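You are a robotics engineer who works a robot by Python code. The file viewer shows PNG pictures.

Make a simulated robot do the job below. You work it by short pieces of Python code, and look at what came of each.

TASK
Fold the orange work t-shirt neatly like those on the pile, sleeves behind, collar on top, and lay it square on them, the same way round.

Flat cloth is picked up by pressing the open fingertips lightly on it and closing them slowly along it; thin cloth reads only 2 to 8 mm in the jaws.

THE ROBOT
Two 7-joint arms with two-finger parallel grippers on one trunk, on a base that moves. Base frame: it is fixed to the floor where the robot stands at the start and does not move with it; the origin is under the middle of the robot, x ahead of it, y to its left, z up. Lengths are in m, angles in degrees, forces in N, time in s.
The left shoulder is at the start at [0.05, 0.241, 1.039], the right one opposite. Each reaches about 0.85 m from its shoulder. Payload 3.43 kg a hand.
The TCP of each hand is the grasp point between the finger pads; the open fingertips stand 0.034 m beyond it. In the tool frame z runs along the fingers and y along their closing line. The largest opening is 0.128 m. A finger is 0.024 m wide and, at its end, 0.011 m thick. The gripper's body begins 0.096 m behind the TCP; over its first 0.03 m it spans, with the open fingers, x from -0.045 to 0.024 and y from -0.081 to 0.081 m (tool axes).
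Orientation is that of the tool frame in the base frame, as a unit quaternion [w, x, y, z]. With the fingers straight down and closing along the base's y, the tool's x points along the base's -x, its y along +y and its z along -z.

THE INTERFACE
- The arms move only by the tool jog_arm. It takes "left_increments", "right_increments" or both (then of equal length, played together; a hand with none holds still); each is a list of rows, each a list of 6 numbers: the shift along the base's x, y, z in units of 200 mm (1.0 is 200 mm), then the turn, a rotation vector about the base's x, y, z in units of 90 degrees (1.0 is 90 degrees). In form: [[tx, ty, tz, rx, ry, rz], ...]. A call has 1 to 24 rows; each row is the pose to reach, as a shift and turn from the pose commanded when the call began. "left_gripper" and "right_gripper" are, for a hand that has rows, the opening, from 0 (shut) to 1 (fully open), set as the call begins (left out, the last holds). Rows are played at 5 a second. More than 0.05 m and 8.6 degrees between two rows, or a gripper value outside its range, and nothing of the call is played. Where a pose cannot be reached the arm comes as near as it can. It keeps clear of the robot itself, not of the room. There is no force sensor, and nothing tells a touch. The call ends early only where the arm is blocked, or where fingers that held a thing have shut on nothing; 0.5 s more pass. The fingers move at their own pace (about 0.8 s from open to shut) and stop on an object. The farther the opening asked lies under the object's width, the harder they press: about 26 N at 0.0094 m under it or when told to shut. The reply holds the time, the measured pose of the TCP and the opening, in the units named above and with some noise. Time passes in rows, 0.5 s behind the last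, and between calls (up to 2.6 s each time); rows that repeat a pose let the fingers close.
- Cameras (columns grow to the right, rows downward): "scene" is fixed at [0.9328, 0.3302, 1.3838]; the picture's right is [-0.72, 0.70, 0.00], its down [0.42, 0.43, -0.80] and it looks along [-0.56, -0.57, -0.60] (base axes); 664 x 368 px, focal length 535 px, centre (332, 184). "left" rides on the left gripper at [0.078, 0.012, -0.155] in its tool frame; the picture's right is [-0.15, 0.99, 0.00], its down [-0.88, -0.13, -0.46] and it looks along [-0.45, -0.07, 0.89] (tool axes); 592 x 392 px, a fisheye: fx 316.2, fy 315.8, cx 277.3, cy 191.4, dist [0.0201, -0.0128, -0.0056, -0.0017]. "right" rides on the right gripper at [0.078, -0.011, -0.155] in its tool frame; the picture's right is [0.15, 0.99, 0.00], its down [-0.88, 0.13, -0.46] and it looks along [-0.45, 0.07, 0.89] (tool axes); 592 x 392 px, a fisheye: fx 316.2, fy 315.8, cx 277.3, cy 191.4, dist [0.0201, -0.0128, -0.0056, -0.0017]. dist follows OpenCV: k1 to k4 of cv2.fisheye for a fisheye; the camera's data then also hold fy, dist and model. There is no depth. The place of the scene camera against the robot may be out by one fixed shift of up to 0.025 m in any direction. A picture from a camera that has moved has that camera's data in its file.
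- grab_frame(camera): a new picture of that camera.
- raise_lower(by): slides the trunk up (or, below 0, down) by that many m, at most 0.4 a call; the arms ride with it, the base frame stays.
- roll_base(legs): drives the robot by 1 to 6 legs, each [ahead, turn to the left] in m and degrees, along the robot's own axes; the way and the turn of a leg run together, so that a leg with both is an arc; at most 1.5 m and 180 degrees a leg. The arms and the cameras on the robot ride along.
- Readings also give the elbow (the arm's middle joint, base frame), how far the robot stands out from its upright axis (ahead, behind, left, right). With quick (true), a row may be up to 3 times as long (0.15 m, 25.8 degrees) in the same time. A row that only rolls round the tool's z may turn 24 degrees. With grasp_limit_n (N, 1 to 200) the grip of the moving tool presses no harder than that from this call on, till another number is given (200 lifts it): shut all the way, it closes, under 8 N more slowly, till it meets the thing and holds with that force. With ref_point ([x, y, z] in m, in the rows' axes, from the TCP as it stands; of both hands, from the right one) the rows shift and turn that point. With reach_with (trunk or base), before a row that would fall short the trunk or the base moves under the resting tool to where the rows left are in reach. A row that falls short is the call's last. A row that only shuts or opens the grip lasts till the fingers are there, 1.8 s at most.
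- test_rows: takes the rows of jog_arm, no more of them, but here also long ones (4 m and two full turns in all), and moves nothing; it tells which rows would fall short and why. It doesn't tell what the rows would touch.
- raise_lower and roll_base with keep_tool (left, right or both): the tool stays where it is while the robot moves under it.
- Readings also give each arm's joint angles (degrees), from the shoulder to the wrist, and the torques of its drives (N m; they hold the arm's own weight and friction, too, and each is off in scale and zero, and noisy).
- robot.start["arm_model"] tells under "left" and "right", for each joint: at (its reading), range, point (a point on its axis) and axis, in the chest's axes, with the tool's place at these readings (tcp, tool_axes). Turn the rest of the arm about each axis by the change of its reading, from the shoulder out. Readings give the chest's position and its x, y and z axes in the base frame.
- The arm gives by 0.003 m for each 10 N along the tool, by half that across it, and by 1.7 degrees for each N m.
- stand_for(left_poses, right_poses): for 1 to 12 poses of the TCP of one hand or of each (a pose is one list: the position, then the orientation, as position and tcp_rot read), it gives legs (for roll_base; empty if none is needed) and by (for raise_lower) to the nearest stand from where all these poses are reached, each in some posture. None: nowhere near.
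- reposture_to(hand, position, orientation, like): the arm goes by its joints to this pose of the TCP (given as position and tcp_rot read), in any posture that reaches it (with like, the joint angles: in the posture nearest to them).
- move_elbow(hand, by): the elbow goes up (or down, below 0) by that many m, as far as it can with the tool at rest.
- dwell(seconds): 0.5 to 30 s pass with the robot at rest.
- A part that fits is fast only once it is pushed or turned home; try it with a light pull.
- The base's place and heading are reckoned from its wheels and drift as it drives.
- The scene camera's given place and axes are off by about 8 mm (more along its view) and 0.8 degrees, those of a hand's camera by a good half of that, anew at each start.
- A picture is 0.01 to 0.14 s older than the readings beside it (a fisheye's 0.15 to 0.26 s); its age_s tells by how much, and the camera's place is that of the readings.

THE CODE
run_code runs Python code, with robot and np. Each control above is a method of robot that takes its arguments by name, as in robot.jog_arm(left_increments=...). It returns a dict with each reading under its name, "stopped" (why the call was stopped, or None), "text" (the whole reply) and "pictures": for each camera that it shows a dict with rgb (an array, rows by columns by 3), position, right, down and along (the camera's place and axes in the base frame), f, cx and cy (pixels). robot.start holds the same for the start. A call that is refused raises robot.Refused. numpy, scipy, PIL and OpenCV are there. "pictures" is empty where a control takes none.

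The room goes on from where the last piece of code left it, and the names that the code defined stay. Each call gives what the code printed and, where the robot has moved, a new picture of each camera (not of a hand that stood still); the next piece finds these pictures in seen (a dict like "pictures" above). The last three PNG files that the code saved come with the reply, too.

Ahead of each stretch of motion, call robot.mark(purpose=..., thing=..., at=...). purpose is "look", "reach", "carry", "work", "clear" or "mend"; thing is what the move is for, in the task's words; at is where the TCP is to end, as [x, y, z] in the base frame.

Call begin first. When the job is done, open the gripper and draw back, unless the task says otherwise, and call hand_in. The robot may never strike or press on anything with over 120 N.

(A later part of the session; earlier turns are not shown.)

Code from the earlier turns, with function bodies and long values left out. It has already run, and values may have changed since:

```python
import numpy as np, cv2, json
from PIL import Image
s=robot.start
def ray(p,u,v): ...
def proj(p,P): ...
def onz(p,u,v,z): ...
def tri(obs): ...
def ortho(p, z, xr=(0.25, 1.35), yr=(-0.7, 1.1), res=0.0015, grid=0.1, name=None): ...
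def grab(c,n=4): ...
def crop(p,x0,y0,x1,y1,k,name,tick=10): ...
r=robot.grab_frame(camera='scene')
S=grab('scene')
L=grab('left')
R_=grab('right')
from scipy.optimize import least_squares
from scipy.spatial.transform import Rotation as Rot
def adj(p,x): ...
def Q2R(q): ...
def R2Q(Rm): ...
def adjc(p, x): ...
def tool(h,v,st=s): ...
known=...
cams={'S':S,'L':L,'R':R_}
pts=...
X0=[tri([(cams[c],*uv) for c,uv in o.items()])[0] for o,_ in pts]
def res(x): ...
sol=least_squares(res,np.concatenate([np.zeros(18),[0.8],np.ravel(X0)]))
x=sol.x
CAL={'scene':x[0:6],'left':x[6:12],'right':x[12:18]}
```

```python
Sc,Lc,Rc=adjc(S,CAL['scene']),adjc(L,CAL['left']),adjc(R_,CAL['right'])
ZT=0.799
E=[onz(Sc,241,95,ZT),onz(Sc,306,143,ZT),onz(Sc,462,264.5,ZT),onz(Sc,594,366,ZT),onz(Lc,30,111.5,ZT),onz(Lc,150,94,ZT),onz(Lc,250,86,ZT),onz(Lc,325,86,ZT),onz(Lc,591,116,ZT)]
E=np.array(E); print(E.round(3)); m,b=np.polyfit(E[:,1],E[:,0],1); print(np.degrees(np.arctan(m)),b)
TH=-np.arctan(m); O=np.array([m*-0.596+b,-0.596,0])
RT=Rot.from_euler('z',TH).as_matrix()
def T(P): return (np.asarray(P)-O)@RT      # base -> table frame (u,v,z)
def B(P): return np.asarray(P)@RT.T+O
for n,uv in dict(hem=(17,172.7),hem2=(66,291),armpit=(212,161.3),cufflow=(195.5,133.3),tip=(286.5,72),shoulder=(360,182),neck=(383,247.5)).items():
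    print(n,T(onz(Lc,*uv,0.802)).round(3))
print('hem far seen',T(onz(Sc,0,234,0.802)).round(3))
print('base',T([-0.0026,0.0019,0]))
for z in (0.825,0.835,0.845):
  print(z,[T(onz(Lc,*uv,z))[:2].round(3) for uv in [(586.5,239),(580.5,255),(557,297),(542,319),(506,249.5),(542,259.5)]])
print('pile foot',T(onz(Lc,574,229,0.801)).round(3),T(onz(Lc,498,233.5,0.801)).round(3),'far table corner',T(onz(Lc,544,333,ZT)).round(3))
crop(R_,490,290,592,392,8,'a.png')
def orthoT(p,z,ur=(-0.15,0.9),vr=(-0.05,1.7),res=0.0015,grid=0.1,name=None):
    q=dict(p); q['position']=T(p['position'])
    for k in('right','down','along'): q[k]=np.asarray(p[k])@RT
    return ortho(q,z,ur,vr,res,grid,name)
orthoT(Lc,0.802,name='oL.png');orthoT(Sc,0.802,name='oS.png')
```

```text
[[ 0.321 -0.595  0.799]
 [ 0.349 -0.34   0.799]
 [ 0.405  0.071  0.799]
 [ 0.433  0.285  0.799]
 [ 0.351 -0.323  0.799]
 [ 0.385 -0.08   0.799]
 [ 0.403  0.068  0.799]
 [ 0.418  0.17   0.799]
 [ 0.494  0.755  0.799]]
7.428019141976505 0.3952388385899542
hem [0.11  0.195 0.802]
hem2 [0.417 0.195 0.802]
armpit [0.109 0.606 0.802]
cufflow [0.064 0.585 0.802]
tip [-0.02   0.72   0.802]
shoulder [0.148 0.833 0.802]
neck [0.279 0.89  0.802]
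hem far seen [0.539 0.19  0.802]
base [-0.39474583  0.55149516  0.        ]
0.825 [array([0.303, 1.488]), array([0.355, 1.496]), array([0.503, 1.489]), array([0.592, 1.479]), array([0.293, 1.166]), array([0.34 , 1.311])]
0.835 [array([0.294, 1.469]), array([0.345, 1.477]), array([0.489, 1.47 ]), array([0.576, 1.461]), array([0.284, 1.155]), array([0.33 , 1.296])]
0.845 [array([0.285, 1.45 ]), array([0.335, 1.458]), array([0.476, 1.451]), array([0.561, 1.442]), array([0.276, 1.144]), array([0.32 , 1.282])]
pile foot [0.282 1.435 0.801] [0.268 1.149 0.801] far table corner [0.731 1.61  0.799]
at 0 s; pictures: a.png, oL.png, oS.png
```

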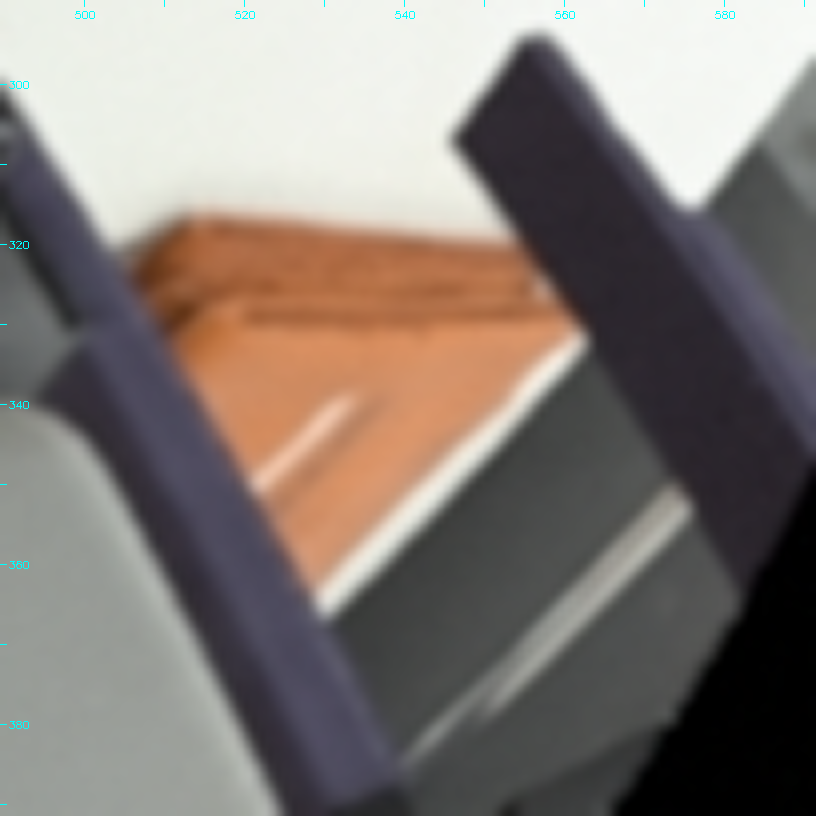

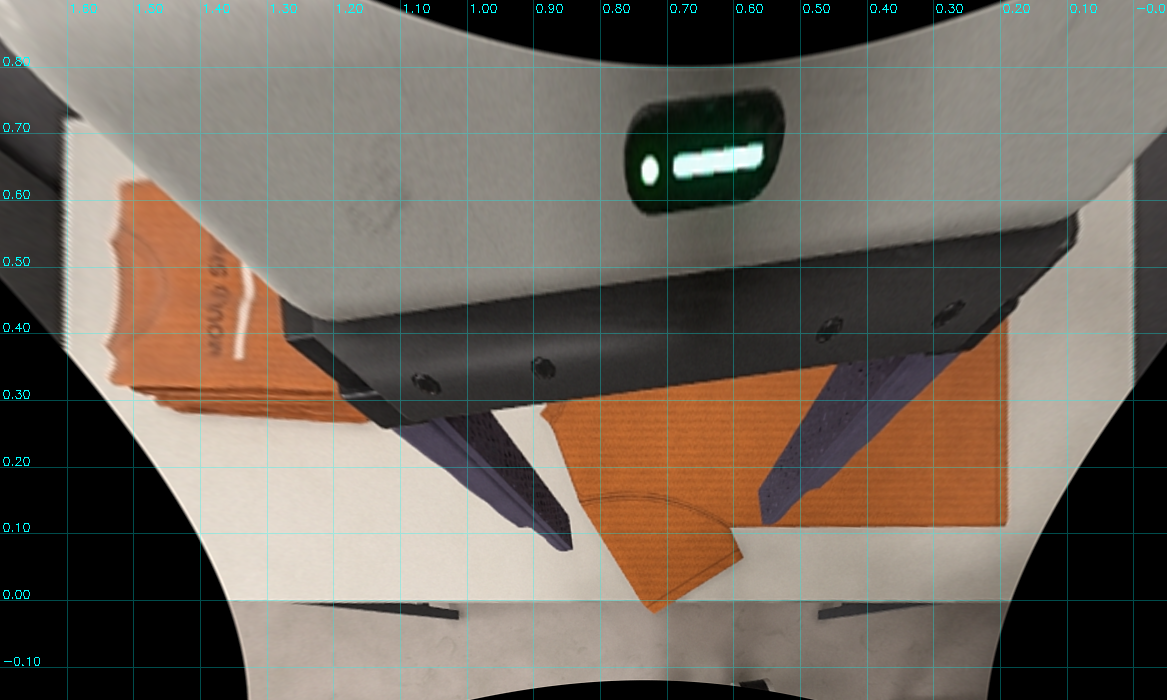

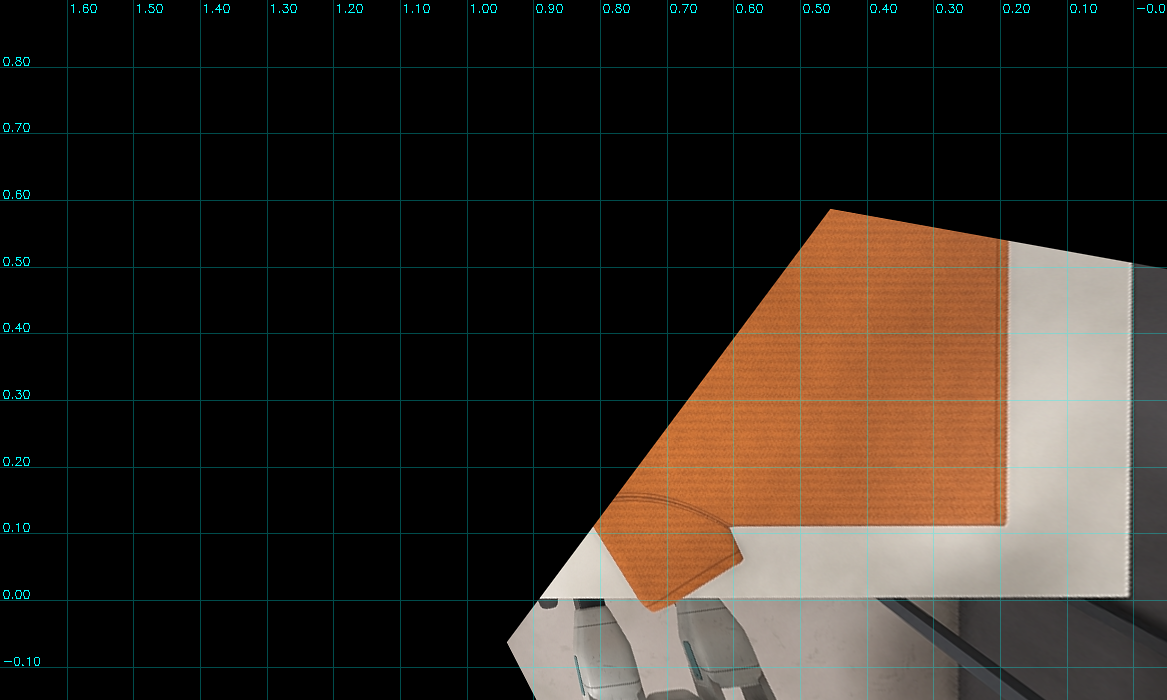

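```python
AM=s['arm_model']
def rod(a,t):
    K=np.array([[0,-a[2],a[1]],[a[2],0,-a[0]],[-a[1],a[0],0]]); return np.eye(3)+np.sin(t)*K+(1-np.cos(t))*K@K
MOD={h:dict(at=np.radians(AM[h]['at']),rng=np.radians(AM[h]['range']),pt=np.array(AM[h]['point']),ax=np.array([np.array(a)/np.linalg.norm(a) for a in AM[h]['axis']]),tcp=np.array(AM[h]['tcp']),R=Rot.from_matrix(np.array(AM[h]['tool_axes']).T).as_matrix()) for h in('left','right')}
def fk(h,q):
    M=MOD[h]; Rm=np.eye(3); t=np.zeros(3); pts=[];axs=[]
    for i in range(7):
        pts.append(Rm@M['pt'][i]+t); axs.append(Rm@M['ax'][i])
        Ri=rod(M['ax'][i],q[i]-M['at'][i]); ti=M['pt'][i]-Ri@M['pt'][i]
        t=Rm@ti+t; Rm=Rm@Ri
    return Rm@M['tcp']+t,Rm@M['R'],np.array(pts),np.array(axs)
def ik(h,p,Rm,q0,it=60):
    M=MOD[h]; q=np.array(q0,float); mid=M['rng'].mean(1); half=(M['rng'][:,1]-M['rng'][:,0])/2
    for k in range(it):
        P,Rk,pts,axs=fk(h,q)
        e=np.concatenate([p-P,0.3*Rot.from_matrix(Rm@Rk.T).as_rotvec()])
        J=np.concatenate([np.cross(axs,P-pts),0.3*axs],1).T
        Jp=J.T@np.linalg.inv(J@J.T+1e-4*np.eye(6))
        g=-((q-mid)/half)**7*0.15*(k<it-15)
        dq=Jp@e+(np.eye(7)-Jp@J)@g
        dq*=min(1,0.2/max(abs(dq).max(),1e-9))
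        q=np.clip(q+dq,M['rng'][:,0]+.02,M['rng'][:,1]-.02)
    P,Rk,pts,axs=fk(h,q)
    return q,np.linalg.norm(p-P),np.degrees(np.linalg.norm(Rot.from_matrix(Rm@Rk.T).as_rotvec())),pts
R0=np.array([[-1,0,0],[0,1,0],[0,0,-1.]])
def ori(yaw=0,fu=0,fv=0):
    # table frame: yaw about z from the default, then fingers lean toward +u by fu and toward +v by fv (degrees)
    return Rot.from_rotvec(np.radians([fv,-fu,0])).as_matrix()@Rot.from_euler('z',yaw,degrees=True).as_matrix()@R0
def check(h,poses,stand,q0=None,verbose=True):
    # poses: (tip in table frame, R); stand: (u,v,heading,chest z)
    q=MOD[h]['at'] if q0 is None else q0
    Rb=Rot.from_euler('z',stand[2],degrees=True).as_matrix(); c=np.array([stand[0],stand[1],stand[3]])
    for tip,Rm in poses:
        p=np.array(tip)-0.034*Rm[:,2]
        q,e,ea,pts=ik(h,(p-c)@Rb,Rb.T@Rm,q)
        if verbose: print(h[0],np.round(tip,3),'err %.3f %.1f'%(e,ea),np.degrees(q).round(0),'elb',pts[3].round(2),'wr',pts[5].round(2))
    return q
st=(-0.395,0.55,0,1.039)
ql=check('left',[((0.0,0.72,0.95),ori(60)),((0.02,0.71,0.8),ori(115)),((-0.08,0.71,0.85),ori(115)),((-0.15,0.71,0.9),ori(115)),((0.03,0.71,1.0),ori(115)),((0.22,0.71,0.82),ori(115,-20))],st)
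qr=check('right',[((0.1,0.22,0.95),ori(-60)),((0.13,0.22,0.8),ori(-90)),((-0.05,0.22,0.83),ori(-90)),((0.03,0.22,0.9),ori(-90)),((0.11,0.22,0.82),ori(-90,-35))],st)
```

```text
l [0.   0.72 0.95] err 0.000 0.0 [ 131.   40. -106.  107.  -58.   92.  -58.] elb [0.24 0.43 0.16] wr [0.39 0.17 0.18]
l [0.02 0.71 0.8 ] err 0.000 0.0 [ 108.   41. -106.  112.  -79.   82.    3.] elb [0.29 0.43 0.07] wr [0.41 0.16 0.03]
l [-0.08  0.71  0.85] err 0.000 0.0 [ 116.   47. -100.  131.  -70.   86.   17.] elb [0.25 0.45 0.1 ] wr [0.31 0.16 0.08]
l [-0.15  0.71  0.9 ] err 0.000 0.0 [127.  48. -93. 140. -55.  88.  25.] elb [0.23 0.46 0.13] wr [0.24 0.16 0.13]
l [0.03 0.71 1.  ] err 0.000 0.0 [ 133.   34. -106.   93.  -54.   98.   -8.] elb [0.25 0.4  0.18] wr [0.42 0.16 0.23]
l [0.22 0.71 0.82] err 0.042 3.5 [  95.   -6. -112.    3.  -63.  110.  -55.] elb [0.36 0.19 0.02] wr [0.65 0.16 0.04]
r [0.1  0.22 0.95] err 0.000 0.0 [-40. 138.  45.  81. -55.  89. -96.] elb [ 0.22 -0.44  0.17] wr [ 0.49 -0.33  0.18]
r [0.13 0.22 0.8 ] err 0.000 0.0 [-55. 140.  38.  83. -58.  69. -66.] elb [ 0.26 -0.43  0.13] wr [ 0.52 -0.33  0.03]
r [-0.05  0.22  0.83] err 0.000 0.0 [-19. 118.  20. 126. -69.  74. -48.] elb [ 0.12 -0.51  0.14] wr [ 0.34 -0.33  0.06]
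r [0.03 0.22 0.9 ] err 0.000 0.0 [-30. 129.  34. 104. -58.  81. -57.] elb [ 0.16 -0.48  0.17] wr [ 0.42 -0.33  0.13]
r [0.11 0.22 0.82] err 0.128 19.8 [-65. 146.  40.  33. -41. 112. -88.] elb [ 0.3 -0.4  0.1] wr [ 0.59 -0.47  0.11]
at 0 s; pictures: none, as the robot has not moved
```

```python
from scipy.interpolate import CubicSpline, PchipInterpolator
from scipy.spatial.transform import RotationSpline, Slerp
CMD={}; LAST=s
def sync(r,hands=('left','right')):
    for h in hands: CMD[h]=(np.array(r[h+'_position'],float),Q2R(r[h+'_tcp_rot']))
def tipT(h,r=None):
    p,Rm=CMD[h] if r is None else (np.array(r[h+'_position']),Q2R(r[h+'_tcp_rot']))
    return T(p+0.034*Rm[:,2]),RT.T@Rm
def show(r):
    global LAST; LAST=r
    print('t',r['t'],'stopped',r['stopped'],'base',T([*r['robot x, y, heading'][:2],0])[:2].round(3),round(r['robot x, y, heading'][2]-np.degrees(TH),1),'chest z',r['chest position'][2],'out',r['stands out'])
    for h in('left','right'):
        t,Rm=tipT(h,r); print(' ',h,'tip',t.round(4),'cmd',tipT(h)[0].round(4),'z-axis',Rm[:,2].round(2),'y-axis',Rm[:,1].round(2),'w',r[h+'_gripper_width'],'\n     q',r[h+'_joint angles'],'tau',r[h+'_joint torques'])
def rows_of(h,poses):
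    p0,Rz=CMD[h]; rows=[]
    for tip,Rm in poses:
        Rb=RT@Rm; p=B(tip)-0.034*Rb[:,2]
        rows.append([float(a) for a in np.concatenate([(p-p0)/0.2,Rot.from_matrix(Rb@Rz.T).as_rotvec()/(np.pi/2)])])
    return rows
def steps(h,poses):
    ps=[tipT(h)]+list(poses); P=np.array([np.array(t)-0.034*Rm[:,2] for t,Rm in ps])
    return np.linalg.norm(np.diff(P,axis=0),axis=1).max().round(4),round(max(np.degrees(Rot.from_matrix(b[1]@a[1].T).magnitude()) for a,b in zip(ps,ps[1:])),1)
def path(h,wps,n,ts=None,ease=0.6,start=None):
    w=[start or tipT(h)]+list(wps)
    ts=np.linspace(0,1,len(w)) if ts is None else np.array([0]+list(ts),float)
    cp=PchipInterpolator(ts,np.array([a for a,_ in w],float)); cr=Slerp(ts,Rot.from_matrix(np.array([b for _,b in w])))
    t=np.arange(1,n+1)/n; t=np.clip(t-ease*np.sin(2*np.pi*t)/(2*np.pi),0,1)
    return [(cp(a),cr(a).as_matrix()) for a in t]
def test(left=None,right=None):
    kw={}
    for h,p in(('left',left),('right',right)):
        if p is not None: kw[h+'_increments']=rows_of(h,p); print(h,'steps',steps(h,p))
    print(robot.test_rows(**kw)['text'])
def go(left=None,right=None,lg=None,rg=None,quiet=False,**kw):
    for h,p,g in(('left',left,lg),('right',right,rg)):
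        if p is not None:
            kw[h+'_increments']=rows_of(h,p)
            if g is not None: kw[h+'_gripper']=float(np.clip(g/0.128,0,1))
    r=robot.jog_arm(**kw)
    for h,p in(('left',left),('right',right)):
        if p is not None:
            Rb=RT@p[-1][1]; CMD[h]=(B(p[-1][0])-0.034*Rb[:,2],Rb)
    if r['stopped']: print(r['text']); sync(r)
    if not quiet: show(r)
    return r
def mark(purpose,thing,tip): robot.mark(purpose=purpose,thing=thing,at=[float(a) for a in B(tip)+[0,0,0.034]])
def cam(c,n=3): return adjc(grab(c,n),CAL[c])
mark('reach','near sleeve and hem corner of the orange t-shirt',(0.045,0.70,0.80))
r=robot.roll_base(legs=[[0.025,-7.5]]); sync(r); print(r['text']); show(r)
```

```text
t: 1.3
left_position: [0.4628, 0.0431, 1.081]
left_tcp_rot: [0.0, 0.066, 0.998, -0.001]
left_gripper_width: 0.1278
left_joint angles: [140.8, 20.8, -112.0, 81.2, -44.0, 97.3, -126.0]
left_joint torques: [10.47, 0.76, 4.14, -3.78, -0.02, -0.01, -0.05]
left_elbow: [0.31, 0.297, 1.264]
right_position: [0.3036, -0.2484, 1.0749]
right_tcp_rot: [-0.002, 0.067, 0.998, 0.001]
right_gripper_width: 0.1278
right_joint angles: [-20.0, 135.0, 60.5, 111.2, -39.0, 98.2, -123.0]
right_joint torques: [9.44, 3.98, 2.52, -5.63, 0.0, 0.0, -0.04]
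right_elbow: [0.102, -0.464, 1.253]
trunk travel left (down, up): [-0.21, 0.191]
robot x, y, heading: [0.0229, 0.0004, -7.7]
stands out: [0.48, 0.28, 0.4, 0.52]
chest position: [0.0247, -0.0014, 1.039]
chest axes: [[0.9911, -0.1331, 0.0], [0.1331, 0.9911, -0.0001], [0.0, 0.0001, 1.0]]
t 1.3 stopped None base [-0.369  0.553] -0.3 chest z 1.039 out [0.48, 0.28, 0.4, 0.52]
  left tip [0.0614 0.6524 1.047 ] cmd [0.0614 0.6524 1.047 ] z-axis [ 0. -0. -1.] y-axis [ 0.  1. -0.] w 0.1278 
     q [140.8, 20.8, -112.0, 81.2, -44.0, 97.3, -126.0] tau [10.47, 0.76, 4.14, -3.78, -0.02, -0.01, -0.05]
  right tip [-0.0589  0.3429  1.0409] cmd [-0.0589  0.3429  1.0409] z-axis [-0.  0. -1.] y-axis [0. 1. 0.] w 0.1278 
     q [-20.0, 135.0, 60.5, 111.2, -39.0, 98.2, -123.0] tau [9.44, 3.98, 2.52, -5.63, 0.0, 0.0, -0.04]
at 1 s; pictures: scene, right, left
```

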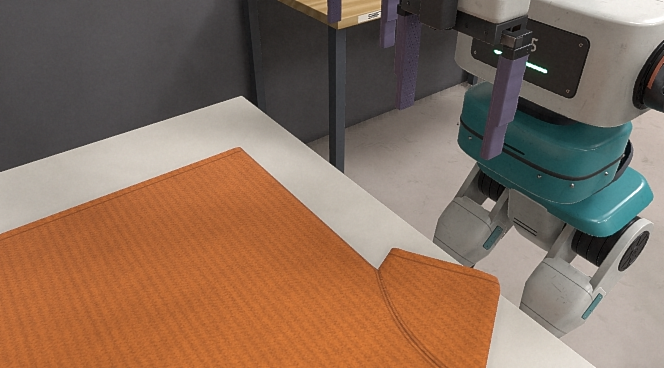

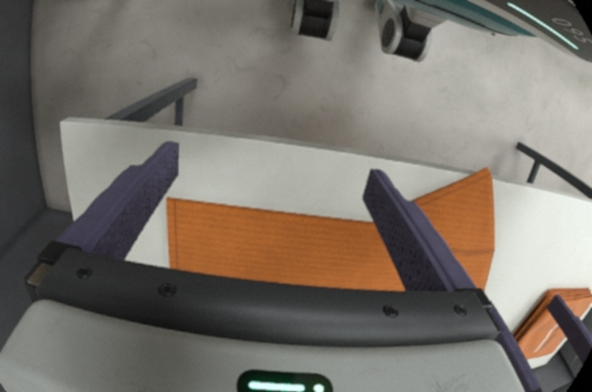

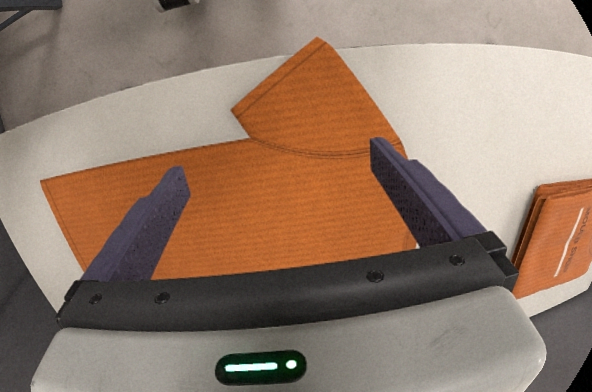

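```python
L1=cam('left');R1=cam('right')
crop(L1,490,165,592,325,6,'a.png'); crop(R1,490,270,592,380,8,'b.png'); orthoT(L1,0.802,name='oL.png')
pl=path('left',[((0.06,0.69,0.98),ori(95))],14)
pr=path('right',[((0.12,0.24,0.98),ori(-80))],14)
test(pl,pr)
```

```text
left steps (np.float64(0.0087), np.float64(10.7))
right steps (np.float64(0.0243), np.float64(9.0))
every row is in reach
at 1 s; pictures: scene, a.png, b.png, oL.png
```

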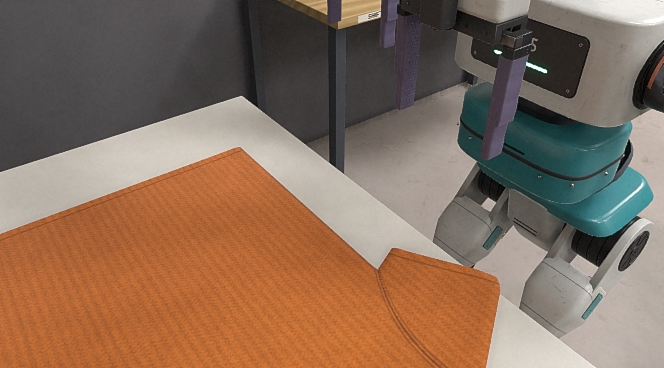

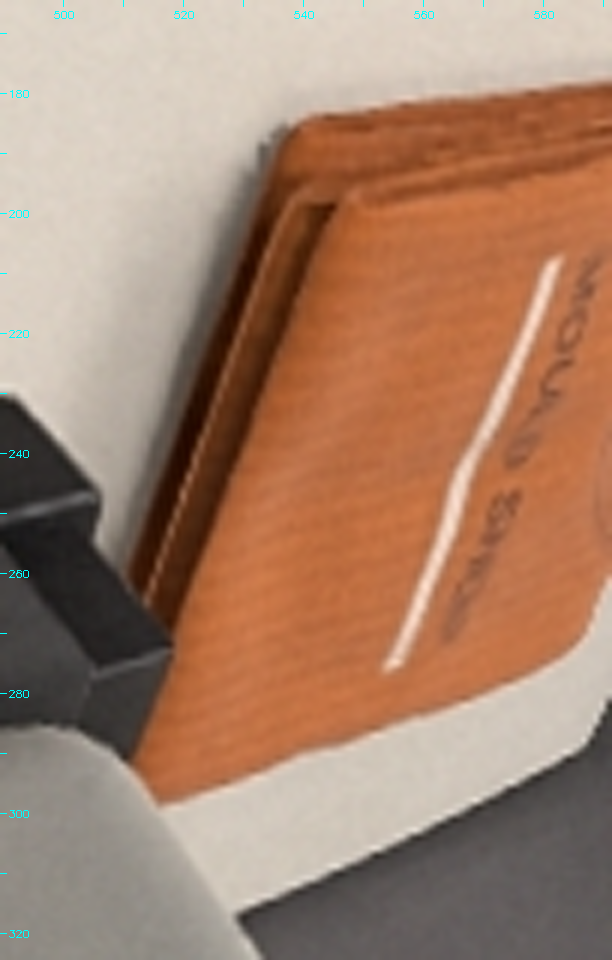

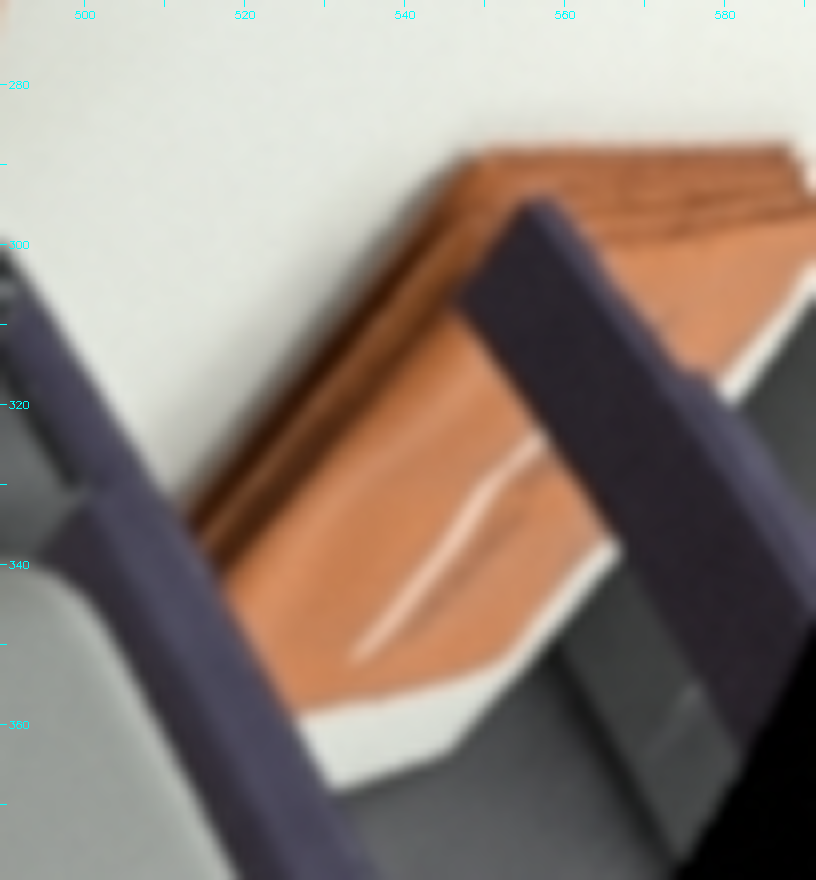

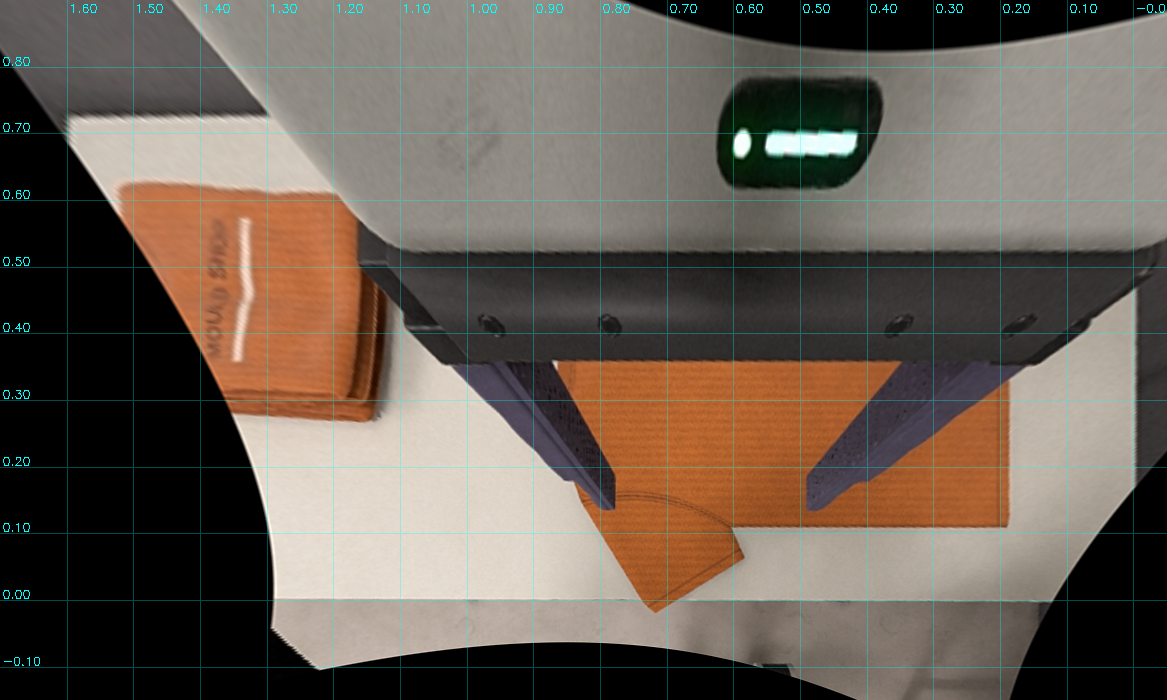

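```python
print('print end',T(tri([(L1,554.5,276),(R1,533.5,352)])[0]),tri([(L1,554.5,276),(R1,533.5,352)])[1])
pl=path('left',[((0.055,0.69,0.97),ori(100))],19,ease=0.5)
pr=path('right',[((0.125,0.235,0.97),ori(-82))],19,ease=0.5)
print(steps('left',pl),steps('right',pr))
r=go(pl,pr,0.055,0.055)
L2=cam('left');R2=cam('right')
orthoT(R2,0.802,name='oR.png');orthoT(L2,0.802,name='oL.png')
```

```text
print end [0.4951486  1.24203617 0.8612    ] [0.0017, 0.0017]
(np.float64(0.0068), np.float64(7.9)) (np.float64(0.0177), np.float64(6.4))
t 5.7 stopped None base [-0.369  0.553] -0.4 chest z 1.0391 out [0.56, 0.28, 0.44, 0.5]
  left tip [0.0551 0.6897 0.9698] cmd [0.055 0.69  0.97 ] z-axis [-0.  0. -1.] y-axis [-0.99 -0.17  0.  ] w 0.0547 
     q [142.9, 27.5, -123.3, 96.8, -45.2, 84.0, -27.4] tau [10.85, -0.77, 4.42, -4.36, -0.08, 0.1, -0.09]
  right tip [0.125  0.2344 0.9696] cmd [0.125 0.235 0.97 ] z-axis [ 0. -0. -1.] y-axis [ 0.99  0.14 -0.  ] w 0.0554 
     q [-38.1, 140.7, 43.8, 80.3, -52.1, 90.3, -73.1] tau [16.03, 4.59, 3.38, -5.02, 0.04, 0.06, -0.13]
at 6 s; pictures: scene, right, left, oR.png, oL.png
```

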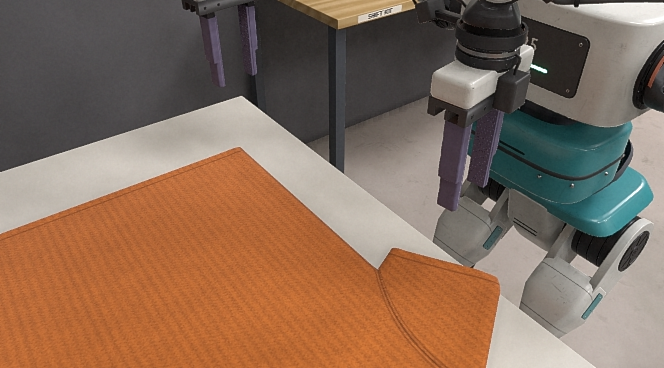

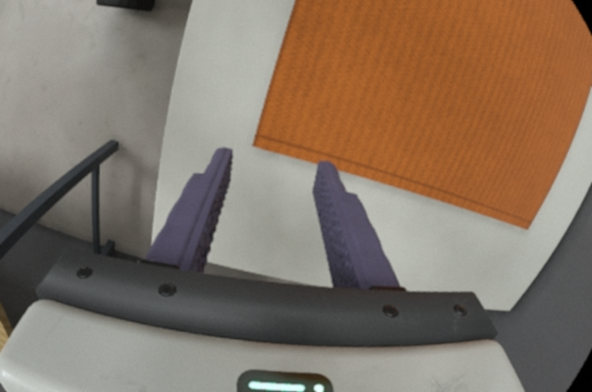

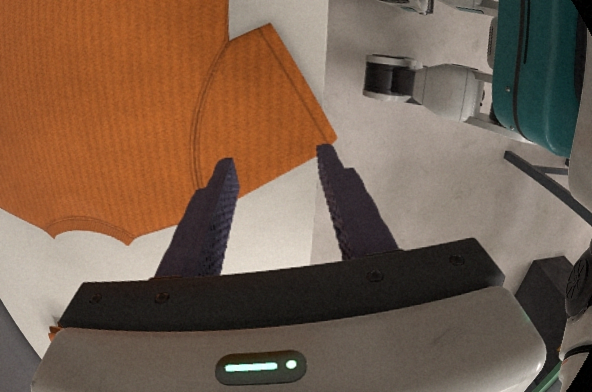

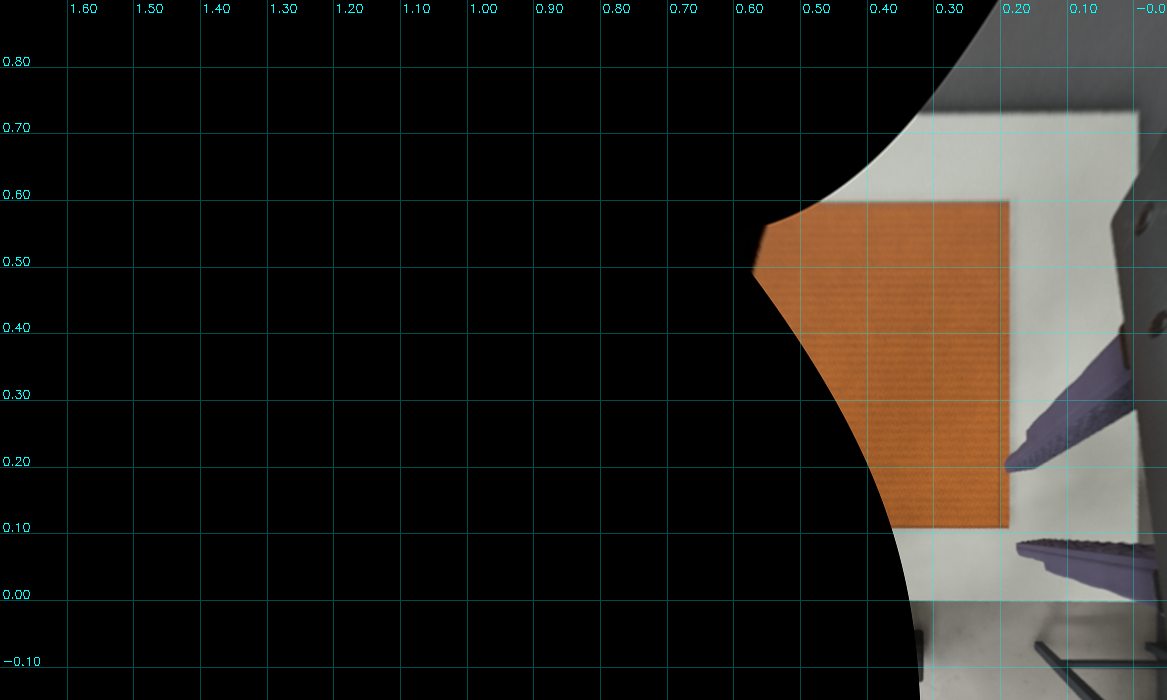

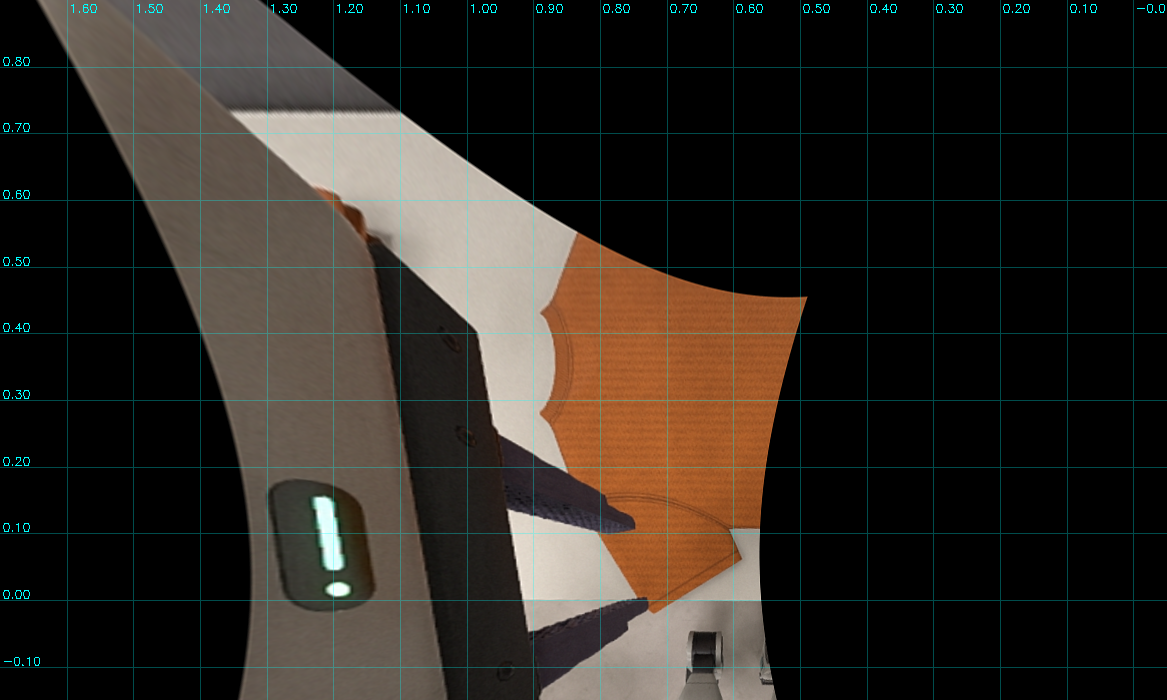

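```python
pl=path('left',[((0.041,0.704,0.86),ori(120)),((0.041,0.704,0.812),ori(122))],10,ts=[0.65,1])
pr=path('right',[((0.1445,0.211,0.86),ori(-90)),((0.1445,0.211,0.812),ori(-90))],10,ts=[0.65,1])
print(steps('left',pl),steps('right',pr))
r=go(pl,pr)
L3=cam('left');R3=cam('right');S3=cam('scene')
crop(L3,150,0,450,250,4,'a.png');crop(R3,150,20,450,270,4,'b.png')
```

```text
(np.float64(0.0257), np.float64(4.8)) (np.float64(0.0262), np.float64(1.9))
t 8.1 stopped None base [-0.369  0.553] -0.4 chest z 1.0387 out [0.58, 0.28, 0.47, 0.51]
  left tip [0.041  0.7037 0.8121] cmd [0.041 0.704 0.812] z-axis [ 0. -0. -1.] y-axis [-0.85 -0.53 -0.  ] w 0.0547 
     q [127.8, 33.1, -127.3, 113.1, -65.1, 66.4, 6.4] tau [9.91, -1.58, 4.87, -2.57, -0.13, -0.09, -0.08]
  right tip [0.1445 0.2111 0.8116] cmd [0.1445 0.211  0.812 ] z-axis [-0. -0. -1.] y-axis [ 1. -0. -0.] w 0.0554 
     q [-51.7, 137.8, 36.8, 85.3, -58.6, 70.4, -65.8] tau [17.57, 3.79, 3.41, -3.68, -0.01, -0.01, -0.06]
at 8 s; pictures: scene, right, left, a.png, b.png
```

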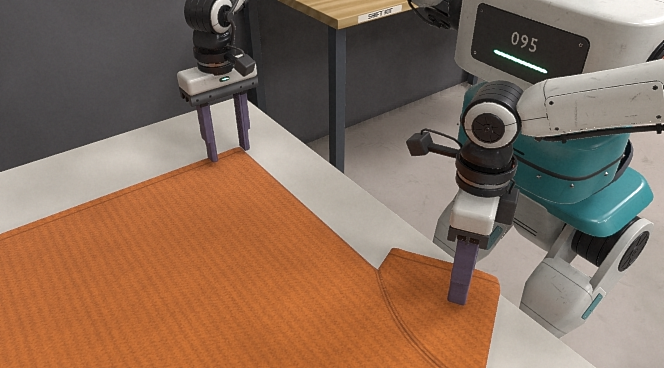

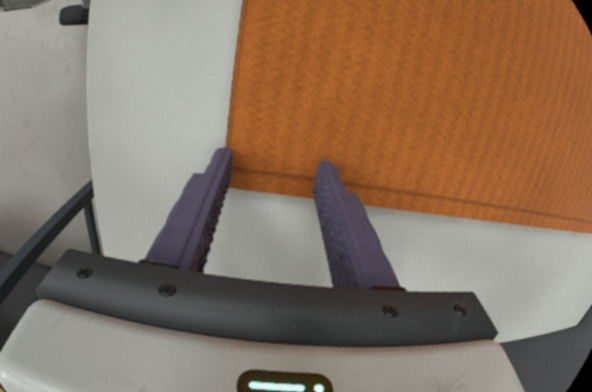

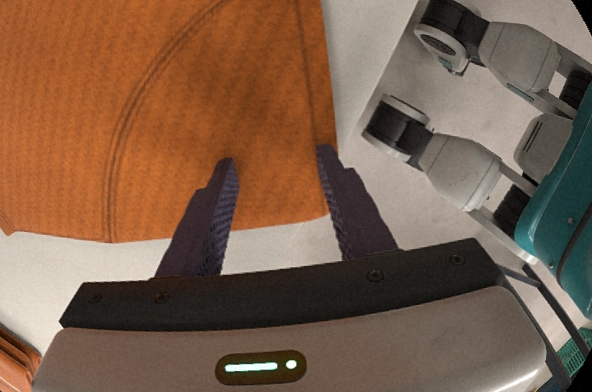

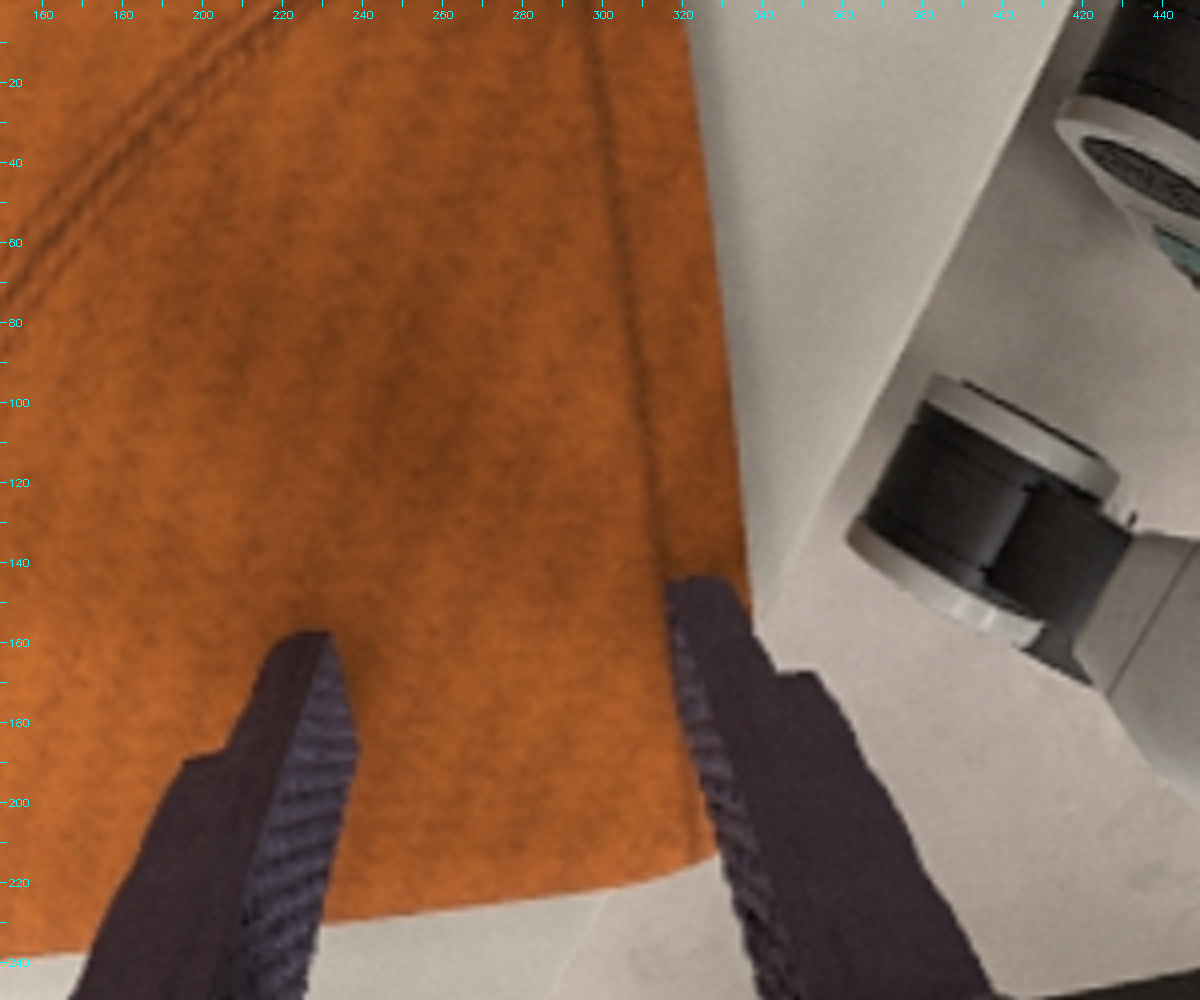

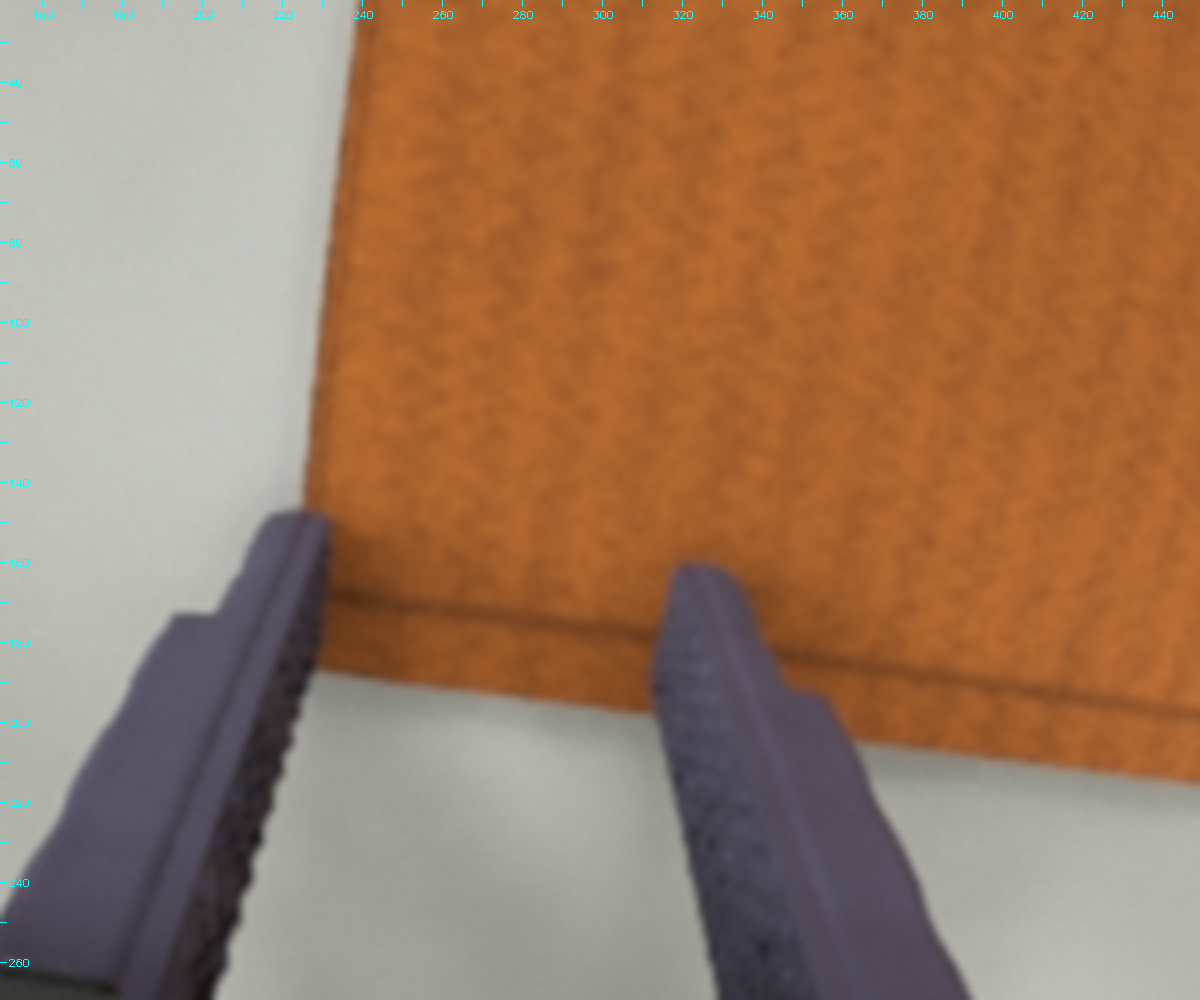

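```python
def zscan(pa,pb,ur,vr,zs,feat='edge'):
    out=[]
    for z in zs:
        ims=[orthoT(p,z,ur,vr,0.0005,0).astype(np.float32) for p in(pa,pb)]
        f=[(i[...,0]-i[...,2])/(i.sum(-1)+1) if feat=='col' else cv2.GaussianBlur(i.sum(-1),(0,0),1.5)-cv2.GaussianBlur(i.sum(-1),(0,0),10) for i in ims]
        out.append(np.corrcoef(f[0].ravel(),f[1].ravel())[0,1])
    return zs[int(np.argmax(out))],np.round(max(out),3)
zs=np.arange(0.785,0.82,0.001)
print(zscan(R3,R2,(0.25,0.5),(0.16,0.22),zs,'col'),zscan(R3,R2,(0.08,0.14),(0.24,0.29),zs,'col'),zscan(R3,R2,(-0.03,0.03),(0.15,0.28),zs))
print(zscan(L3,L2,(0.12,0.17),(0.66,0.72),zs),zscan(L3,Lc,(0.12,0.18),(0.66,0.84),zs))
print('shoulder',T(tri([(L3,110,242),(Lc,360,182)])[0]))
def tau(n=5):
    rs=[robot.grab_frame(camera='scene') for i in range(1)]
    return rs[0].keys()
print(tau())
```

```text
(np.float64(0.791), np.float64(0.996)) (np.float64(0.8), np.float64(0.999)) (np.float64(0.792), np.float64(0.598))
(np.float64(0.787), np.float64(0.922)) (np.float64(0.802), np.float64(0.572))
shoulder [0.14827123 0.83336211 0.7988    ]
dict_keys(['stopped', 'text', 'taken', 'pictures'])
at 8 s; pictures: none, as the robot has not moved
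```

```python
pl=path('left',[((0.040,0.7035,0.799),ori(122))],3)
pr=path('right',[((0.1455,0.212,0.799),ori(-90))],3)
r=go(pl,pr)
```

```text
t 9.2 stopped None base [-0.369  0.553] -0.4 chest z 1.0396 out [0.58, 0.28, 0.47, 0.51]
  left tip [0.0407 0.7033 0.8026] cmd [0.04   0.7035 0.799 ] z-axis [ 0. -0. -1.] y-axis [-0.85 -0.53 -0.  ] w 0.0547 
     q [125.6, 33.6, -126.7, 113.4, -67.3, 66.1, 7.5] tau [7.49, -1.7, 3.02, -0.95, -0.02, -0.03, -0.1]
  right tip [0.1458 0.2119 0.8012] cmd [0.1455 0.212  0.799 ] z-axis [ 0.  0. -1.] y-axis [ 1. -0.  0.] w 0.0554 
     q [-53.0, 138.0, 36.5, 85.4, -59.2, 68.6, -65.5] tau [15.08, 3.04, 2.42, -2.17, 0.0, 0.05, -0.04]
at 9 s; pictures: scene, right, left
```

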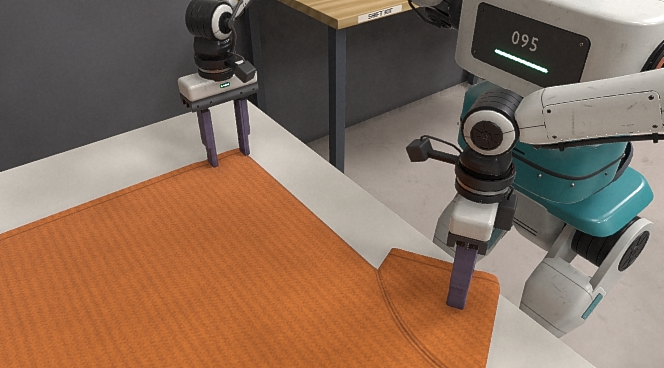

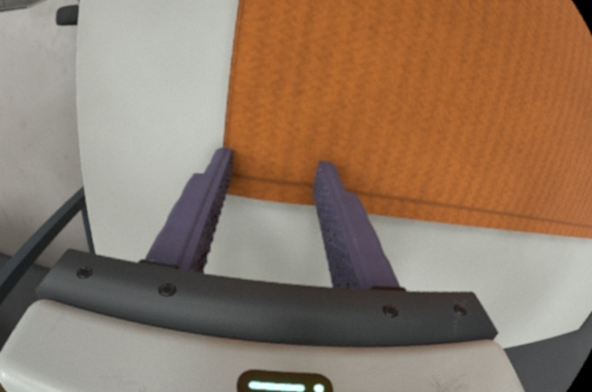

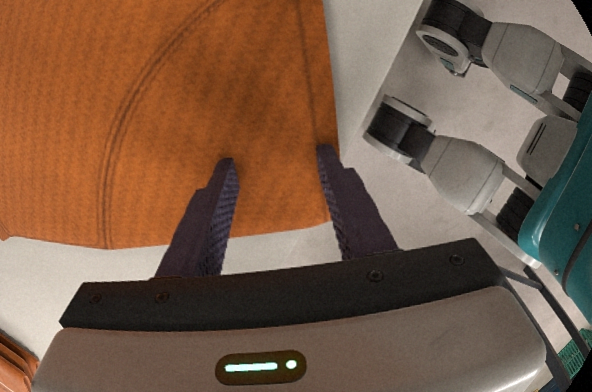

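```python
pl=[((0.040,0.7035,0.7997),ori(122))]*7
pr=[((0.1455,0.212,0.7992),ori(-90))]*7
r=go(pl,pr,0,0,grasp_limit_n=14)
crop(seen['left'] if False else r['pictures']['left'],150,50,450,280,4,'a.png');crop(r['pictures']['right'],150,50,450,280,4,'b.png')
```

```text
t 13.1 stopped None base [-0.369  0.553] -0.4 chest z 1.0394 out [0.58, 0.28, 0.47, 0.51]
  left tip [0.0402 0.7026 0.8027] cmd [0.04   0.7035 0.7997] z-axis [ 0. -0. -1.] y-axis [-0.85 -0.53 -0.  ] w 0.0048 
     q [125.5, 33.3, -126.4, 113.3, -67.3, 66.4, 7.8] tau [8.43, -1.65, 4.08, -1.57, 0.04, -0.24, -0.07]
  right tip [0.1455 0.2124 0.8013] cmd [0.1455 0.212  0.7992] z-axis [ 0. -0. -1.] y-axis [ 1. -0.  0.] w 0.0044 
     q [-52.7, 138.0, 36.3, 85.7, -59.2, 68.4, -65.4] tau [14.84, 3.58, 2.78, -3.15, 0.03, -0.21, -0.05]
Traceback (most recent call last):
  File "code15", line 5, in <module>
    crop(seen['left'] if False else r['pictures']['left'],150,50,450,280,4,'a.png');crop(r['pictures']['right'],150,50,450,280,4,'b.png')
                                    ~~~~~~~~~~~~~^^^^^^^^
KeyError: 'left'
at 13 s; pictures: scene, right, left
```

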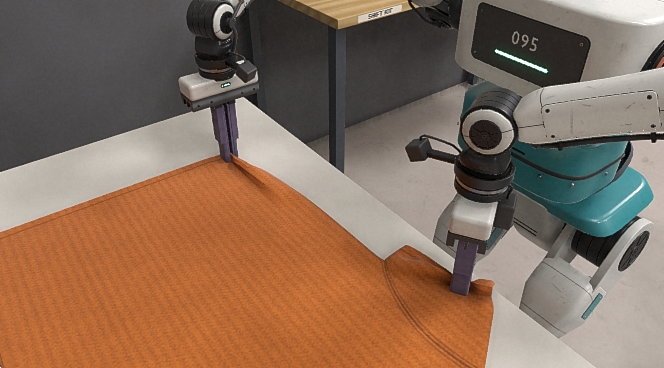

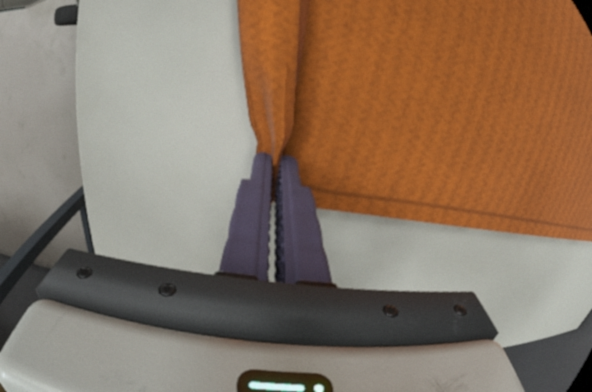

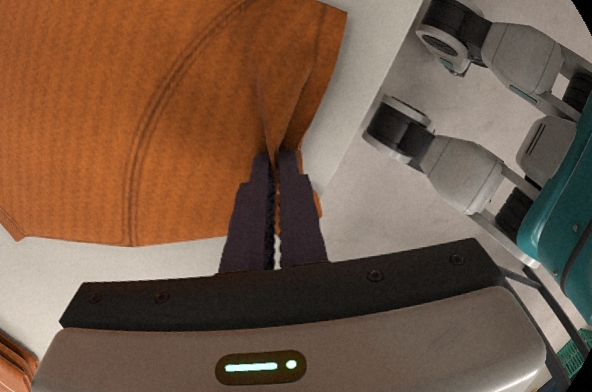

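```python
pl=path('left',[((0.030,0.707,0.814),ori(122,-2)),((-0.128,0.718,0.818),ori(112,-20))],13,ts=[0.2,1])
pr=path('right',[((0.136,0.212,0.812),ori(-90)),((-0.022,0.212,0.815),ori(-90))],13,ts=[0.2,1])
test(pl,pr)
```

```text
left steps (np.float64(0.0233), np.float64(3.2))
right steps (np.float64(0.0247), np.float64(0.0))
every row is in reach
at 13 s; pictures: scene
```

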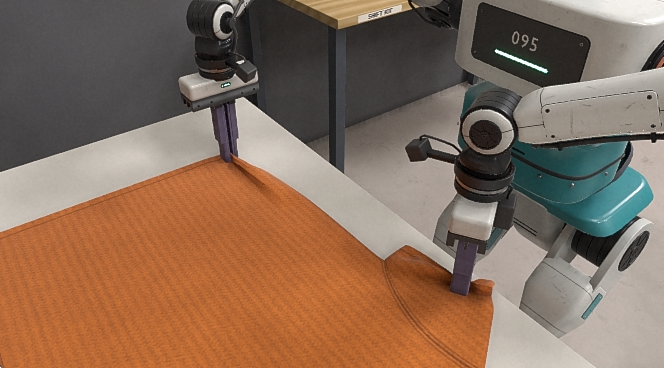

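```python
mark('work','draw the orange t-shirt into reach',(-0.128,0.718,0.818))
r=go(pl,pr)
S4=cam('scene');R4=cam('right');L4=cam('left')
def mosaic(ps,z=0.802,ur=(-0.2,0.65),vr=(0.05,1.0),res=0.0016,name='m.png',grid=0.05):
    Image.fromarray(np.concatenate([orthoT(p,z,ur,vr,res,grid) for p in ps],1)).save(name)
mosaic([L4,R4],grid=0.1); orthoT(S4,0.802,(-0.2,0.65),(0.05,1.0),0.001,0.05,'oS.png')
```

```text
t 16.2 stopped None base [-0.369  0.553] -0.4 chest z 1.0383 out [0.41, 0.28, 0.51, 0.6]
  left tip [-0.1284  0.7176  0.8181] cmd [-0.128  0.718  0.818] z-axis [-0.34 -0.   -0.94] y-axis [-0.87 -0.38  0.32] w 0.0048 
     q [127.5, 42.1, -123.6, 130.5, -52.2, 74.1, 2.5] tau [8.07, -2.34, 4.32, -1.61, 0.52, 0.37, -0.1]
  right tip [-0.0217  0.2125  0.8144] cmd [-0.022  0.212  0.815] z-axis [ 0.  0. -1.] y-axis [ 1. -0.  0.] w 0.0041 
     q [-23.3, 113.3, 23.1, 125.5, -73.6, 76.1, -47.3] tau [8.66, 7.52, 3.6, -2.63, 0.0, 0.08, -0.1]
at 17 s; pictures: scene, right, left, m.png, oS.png
```

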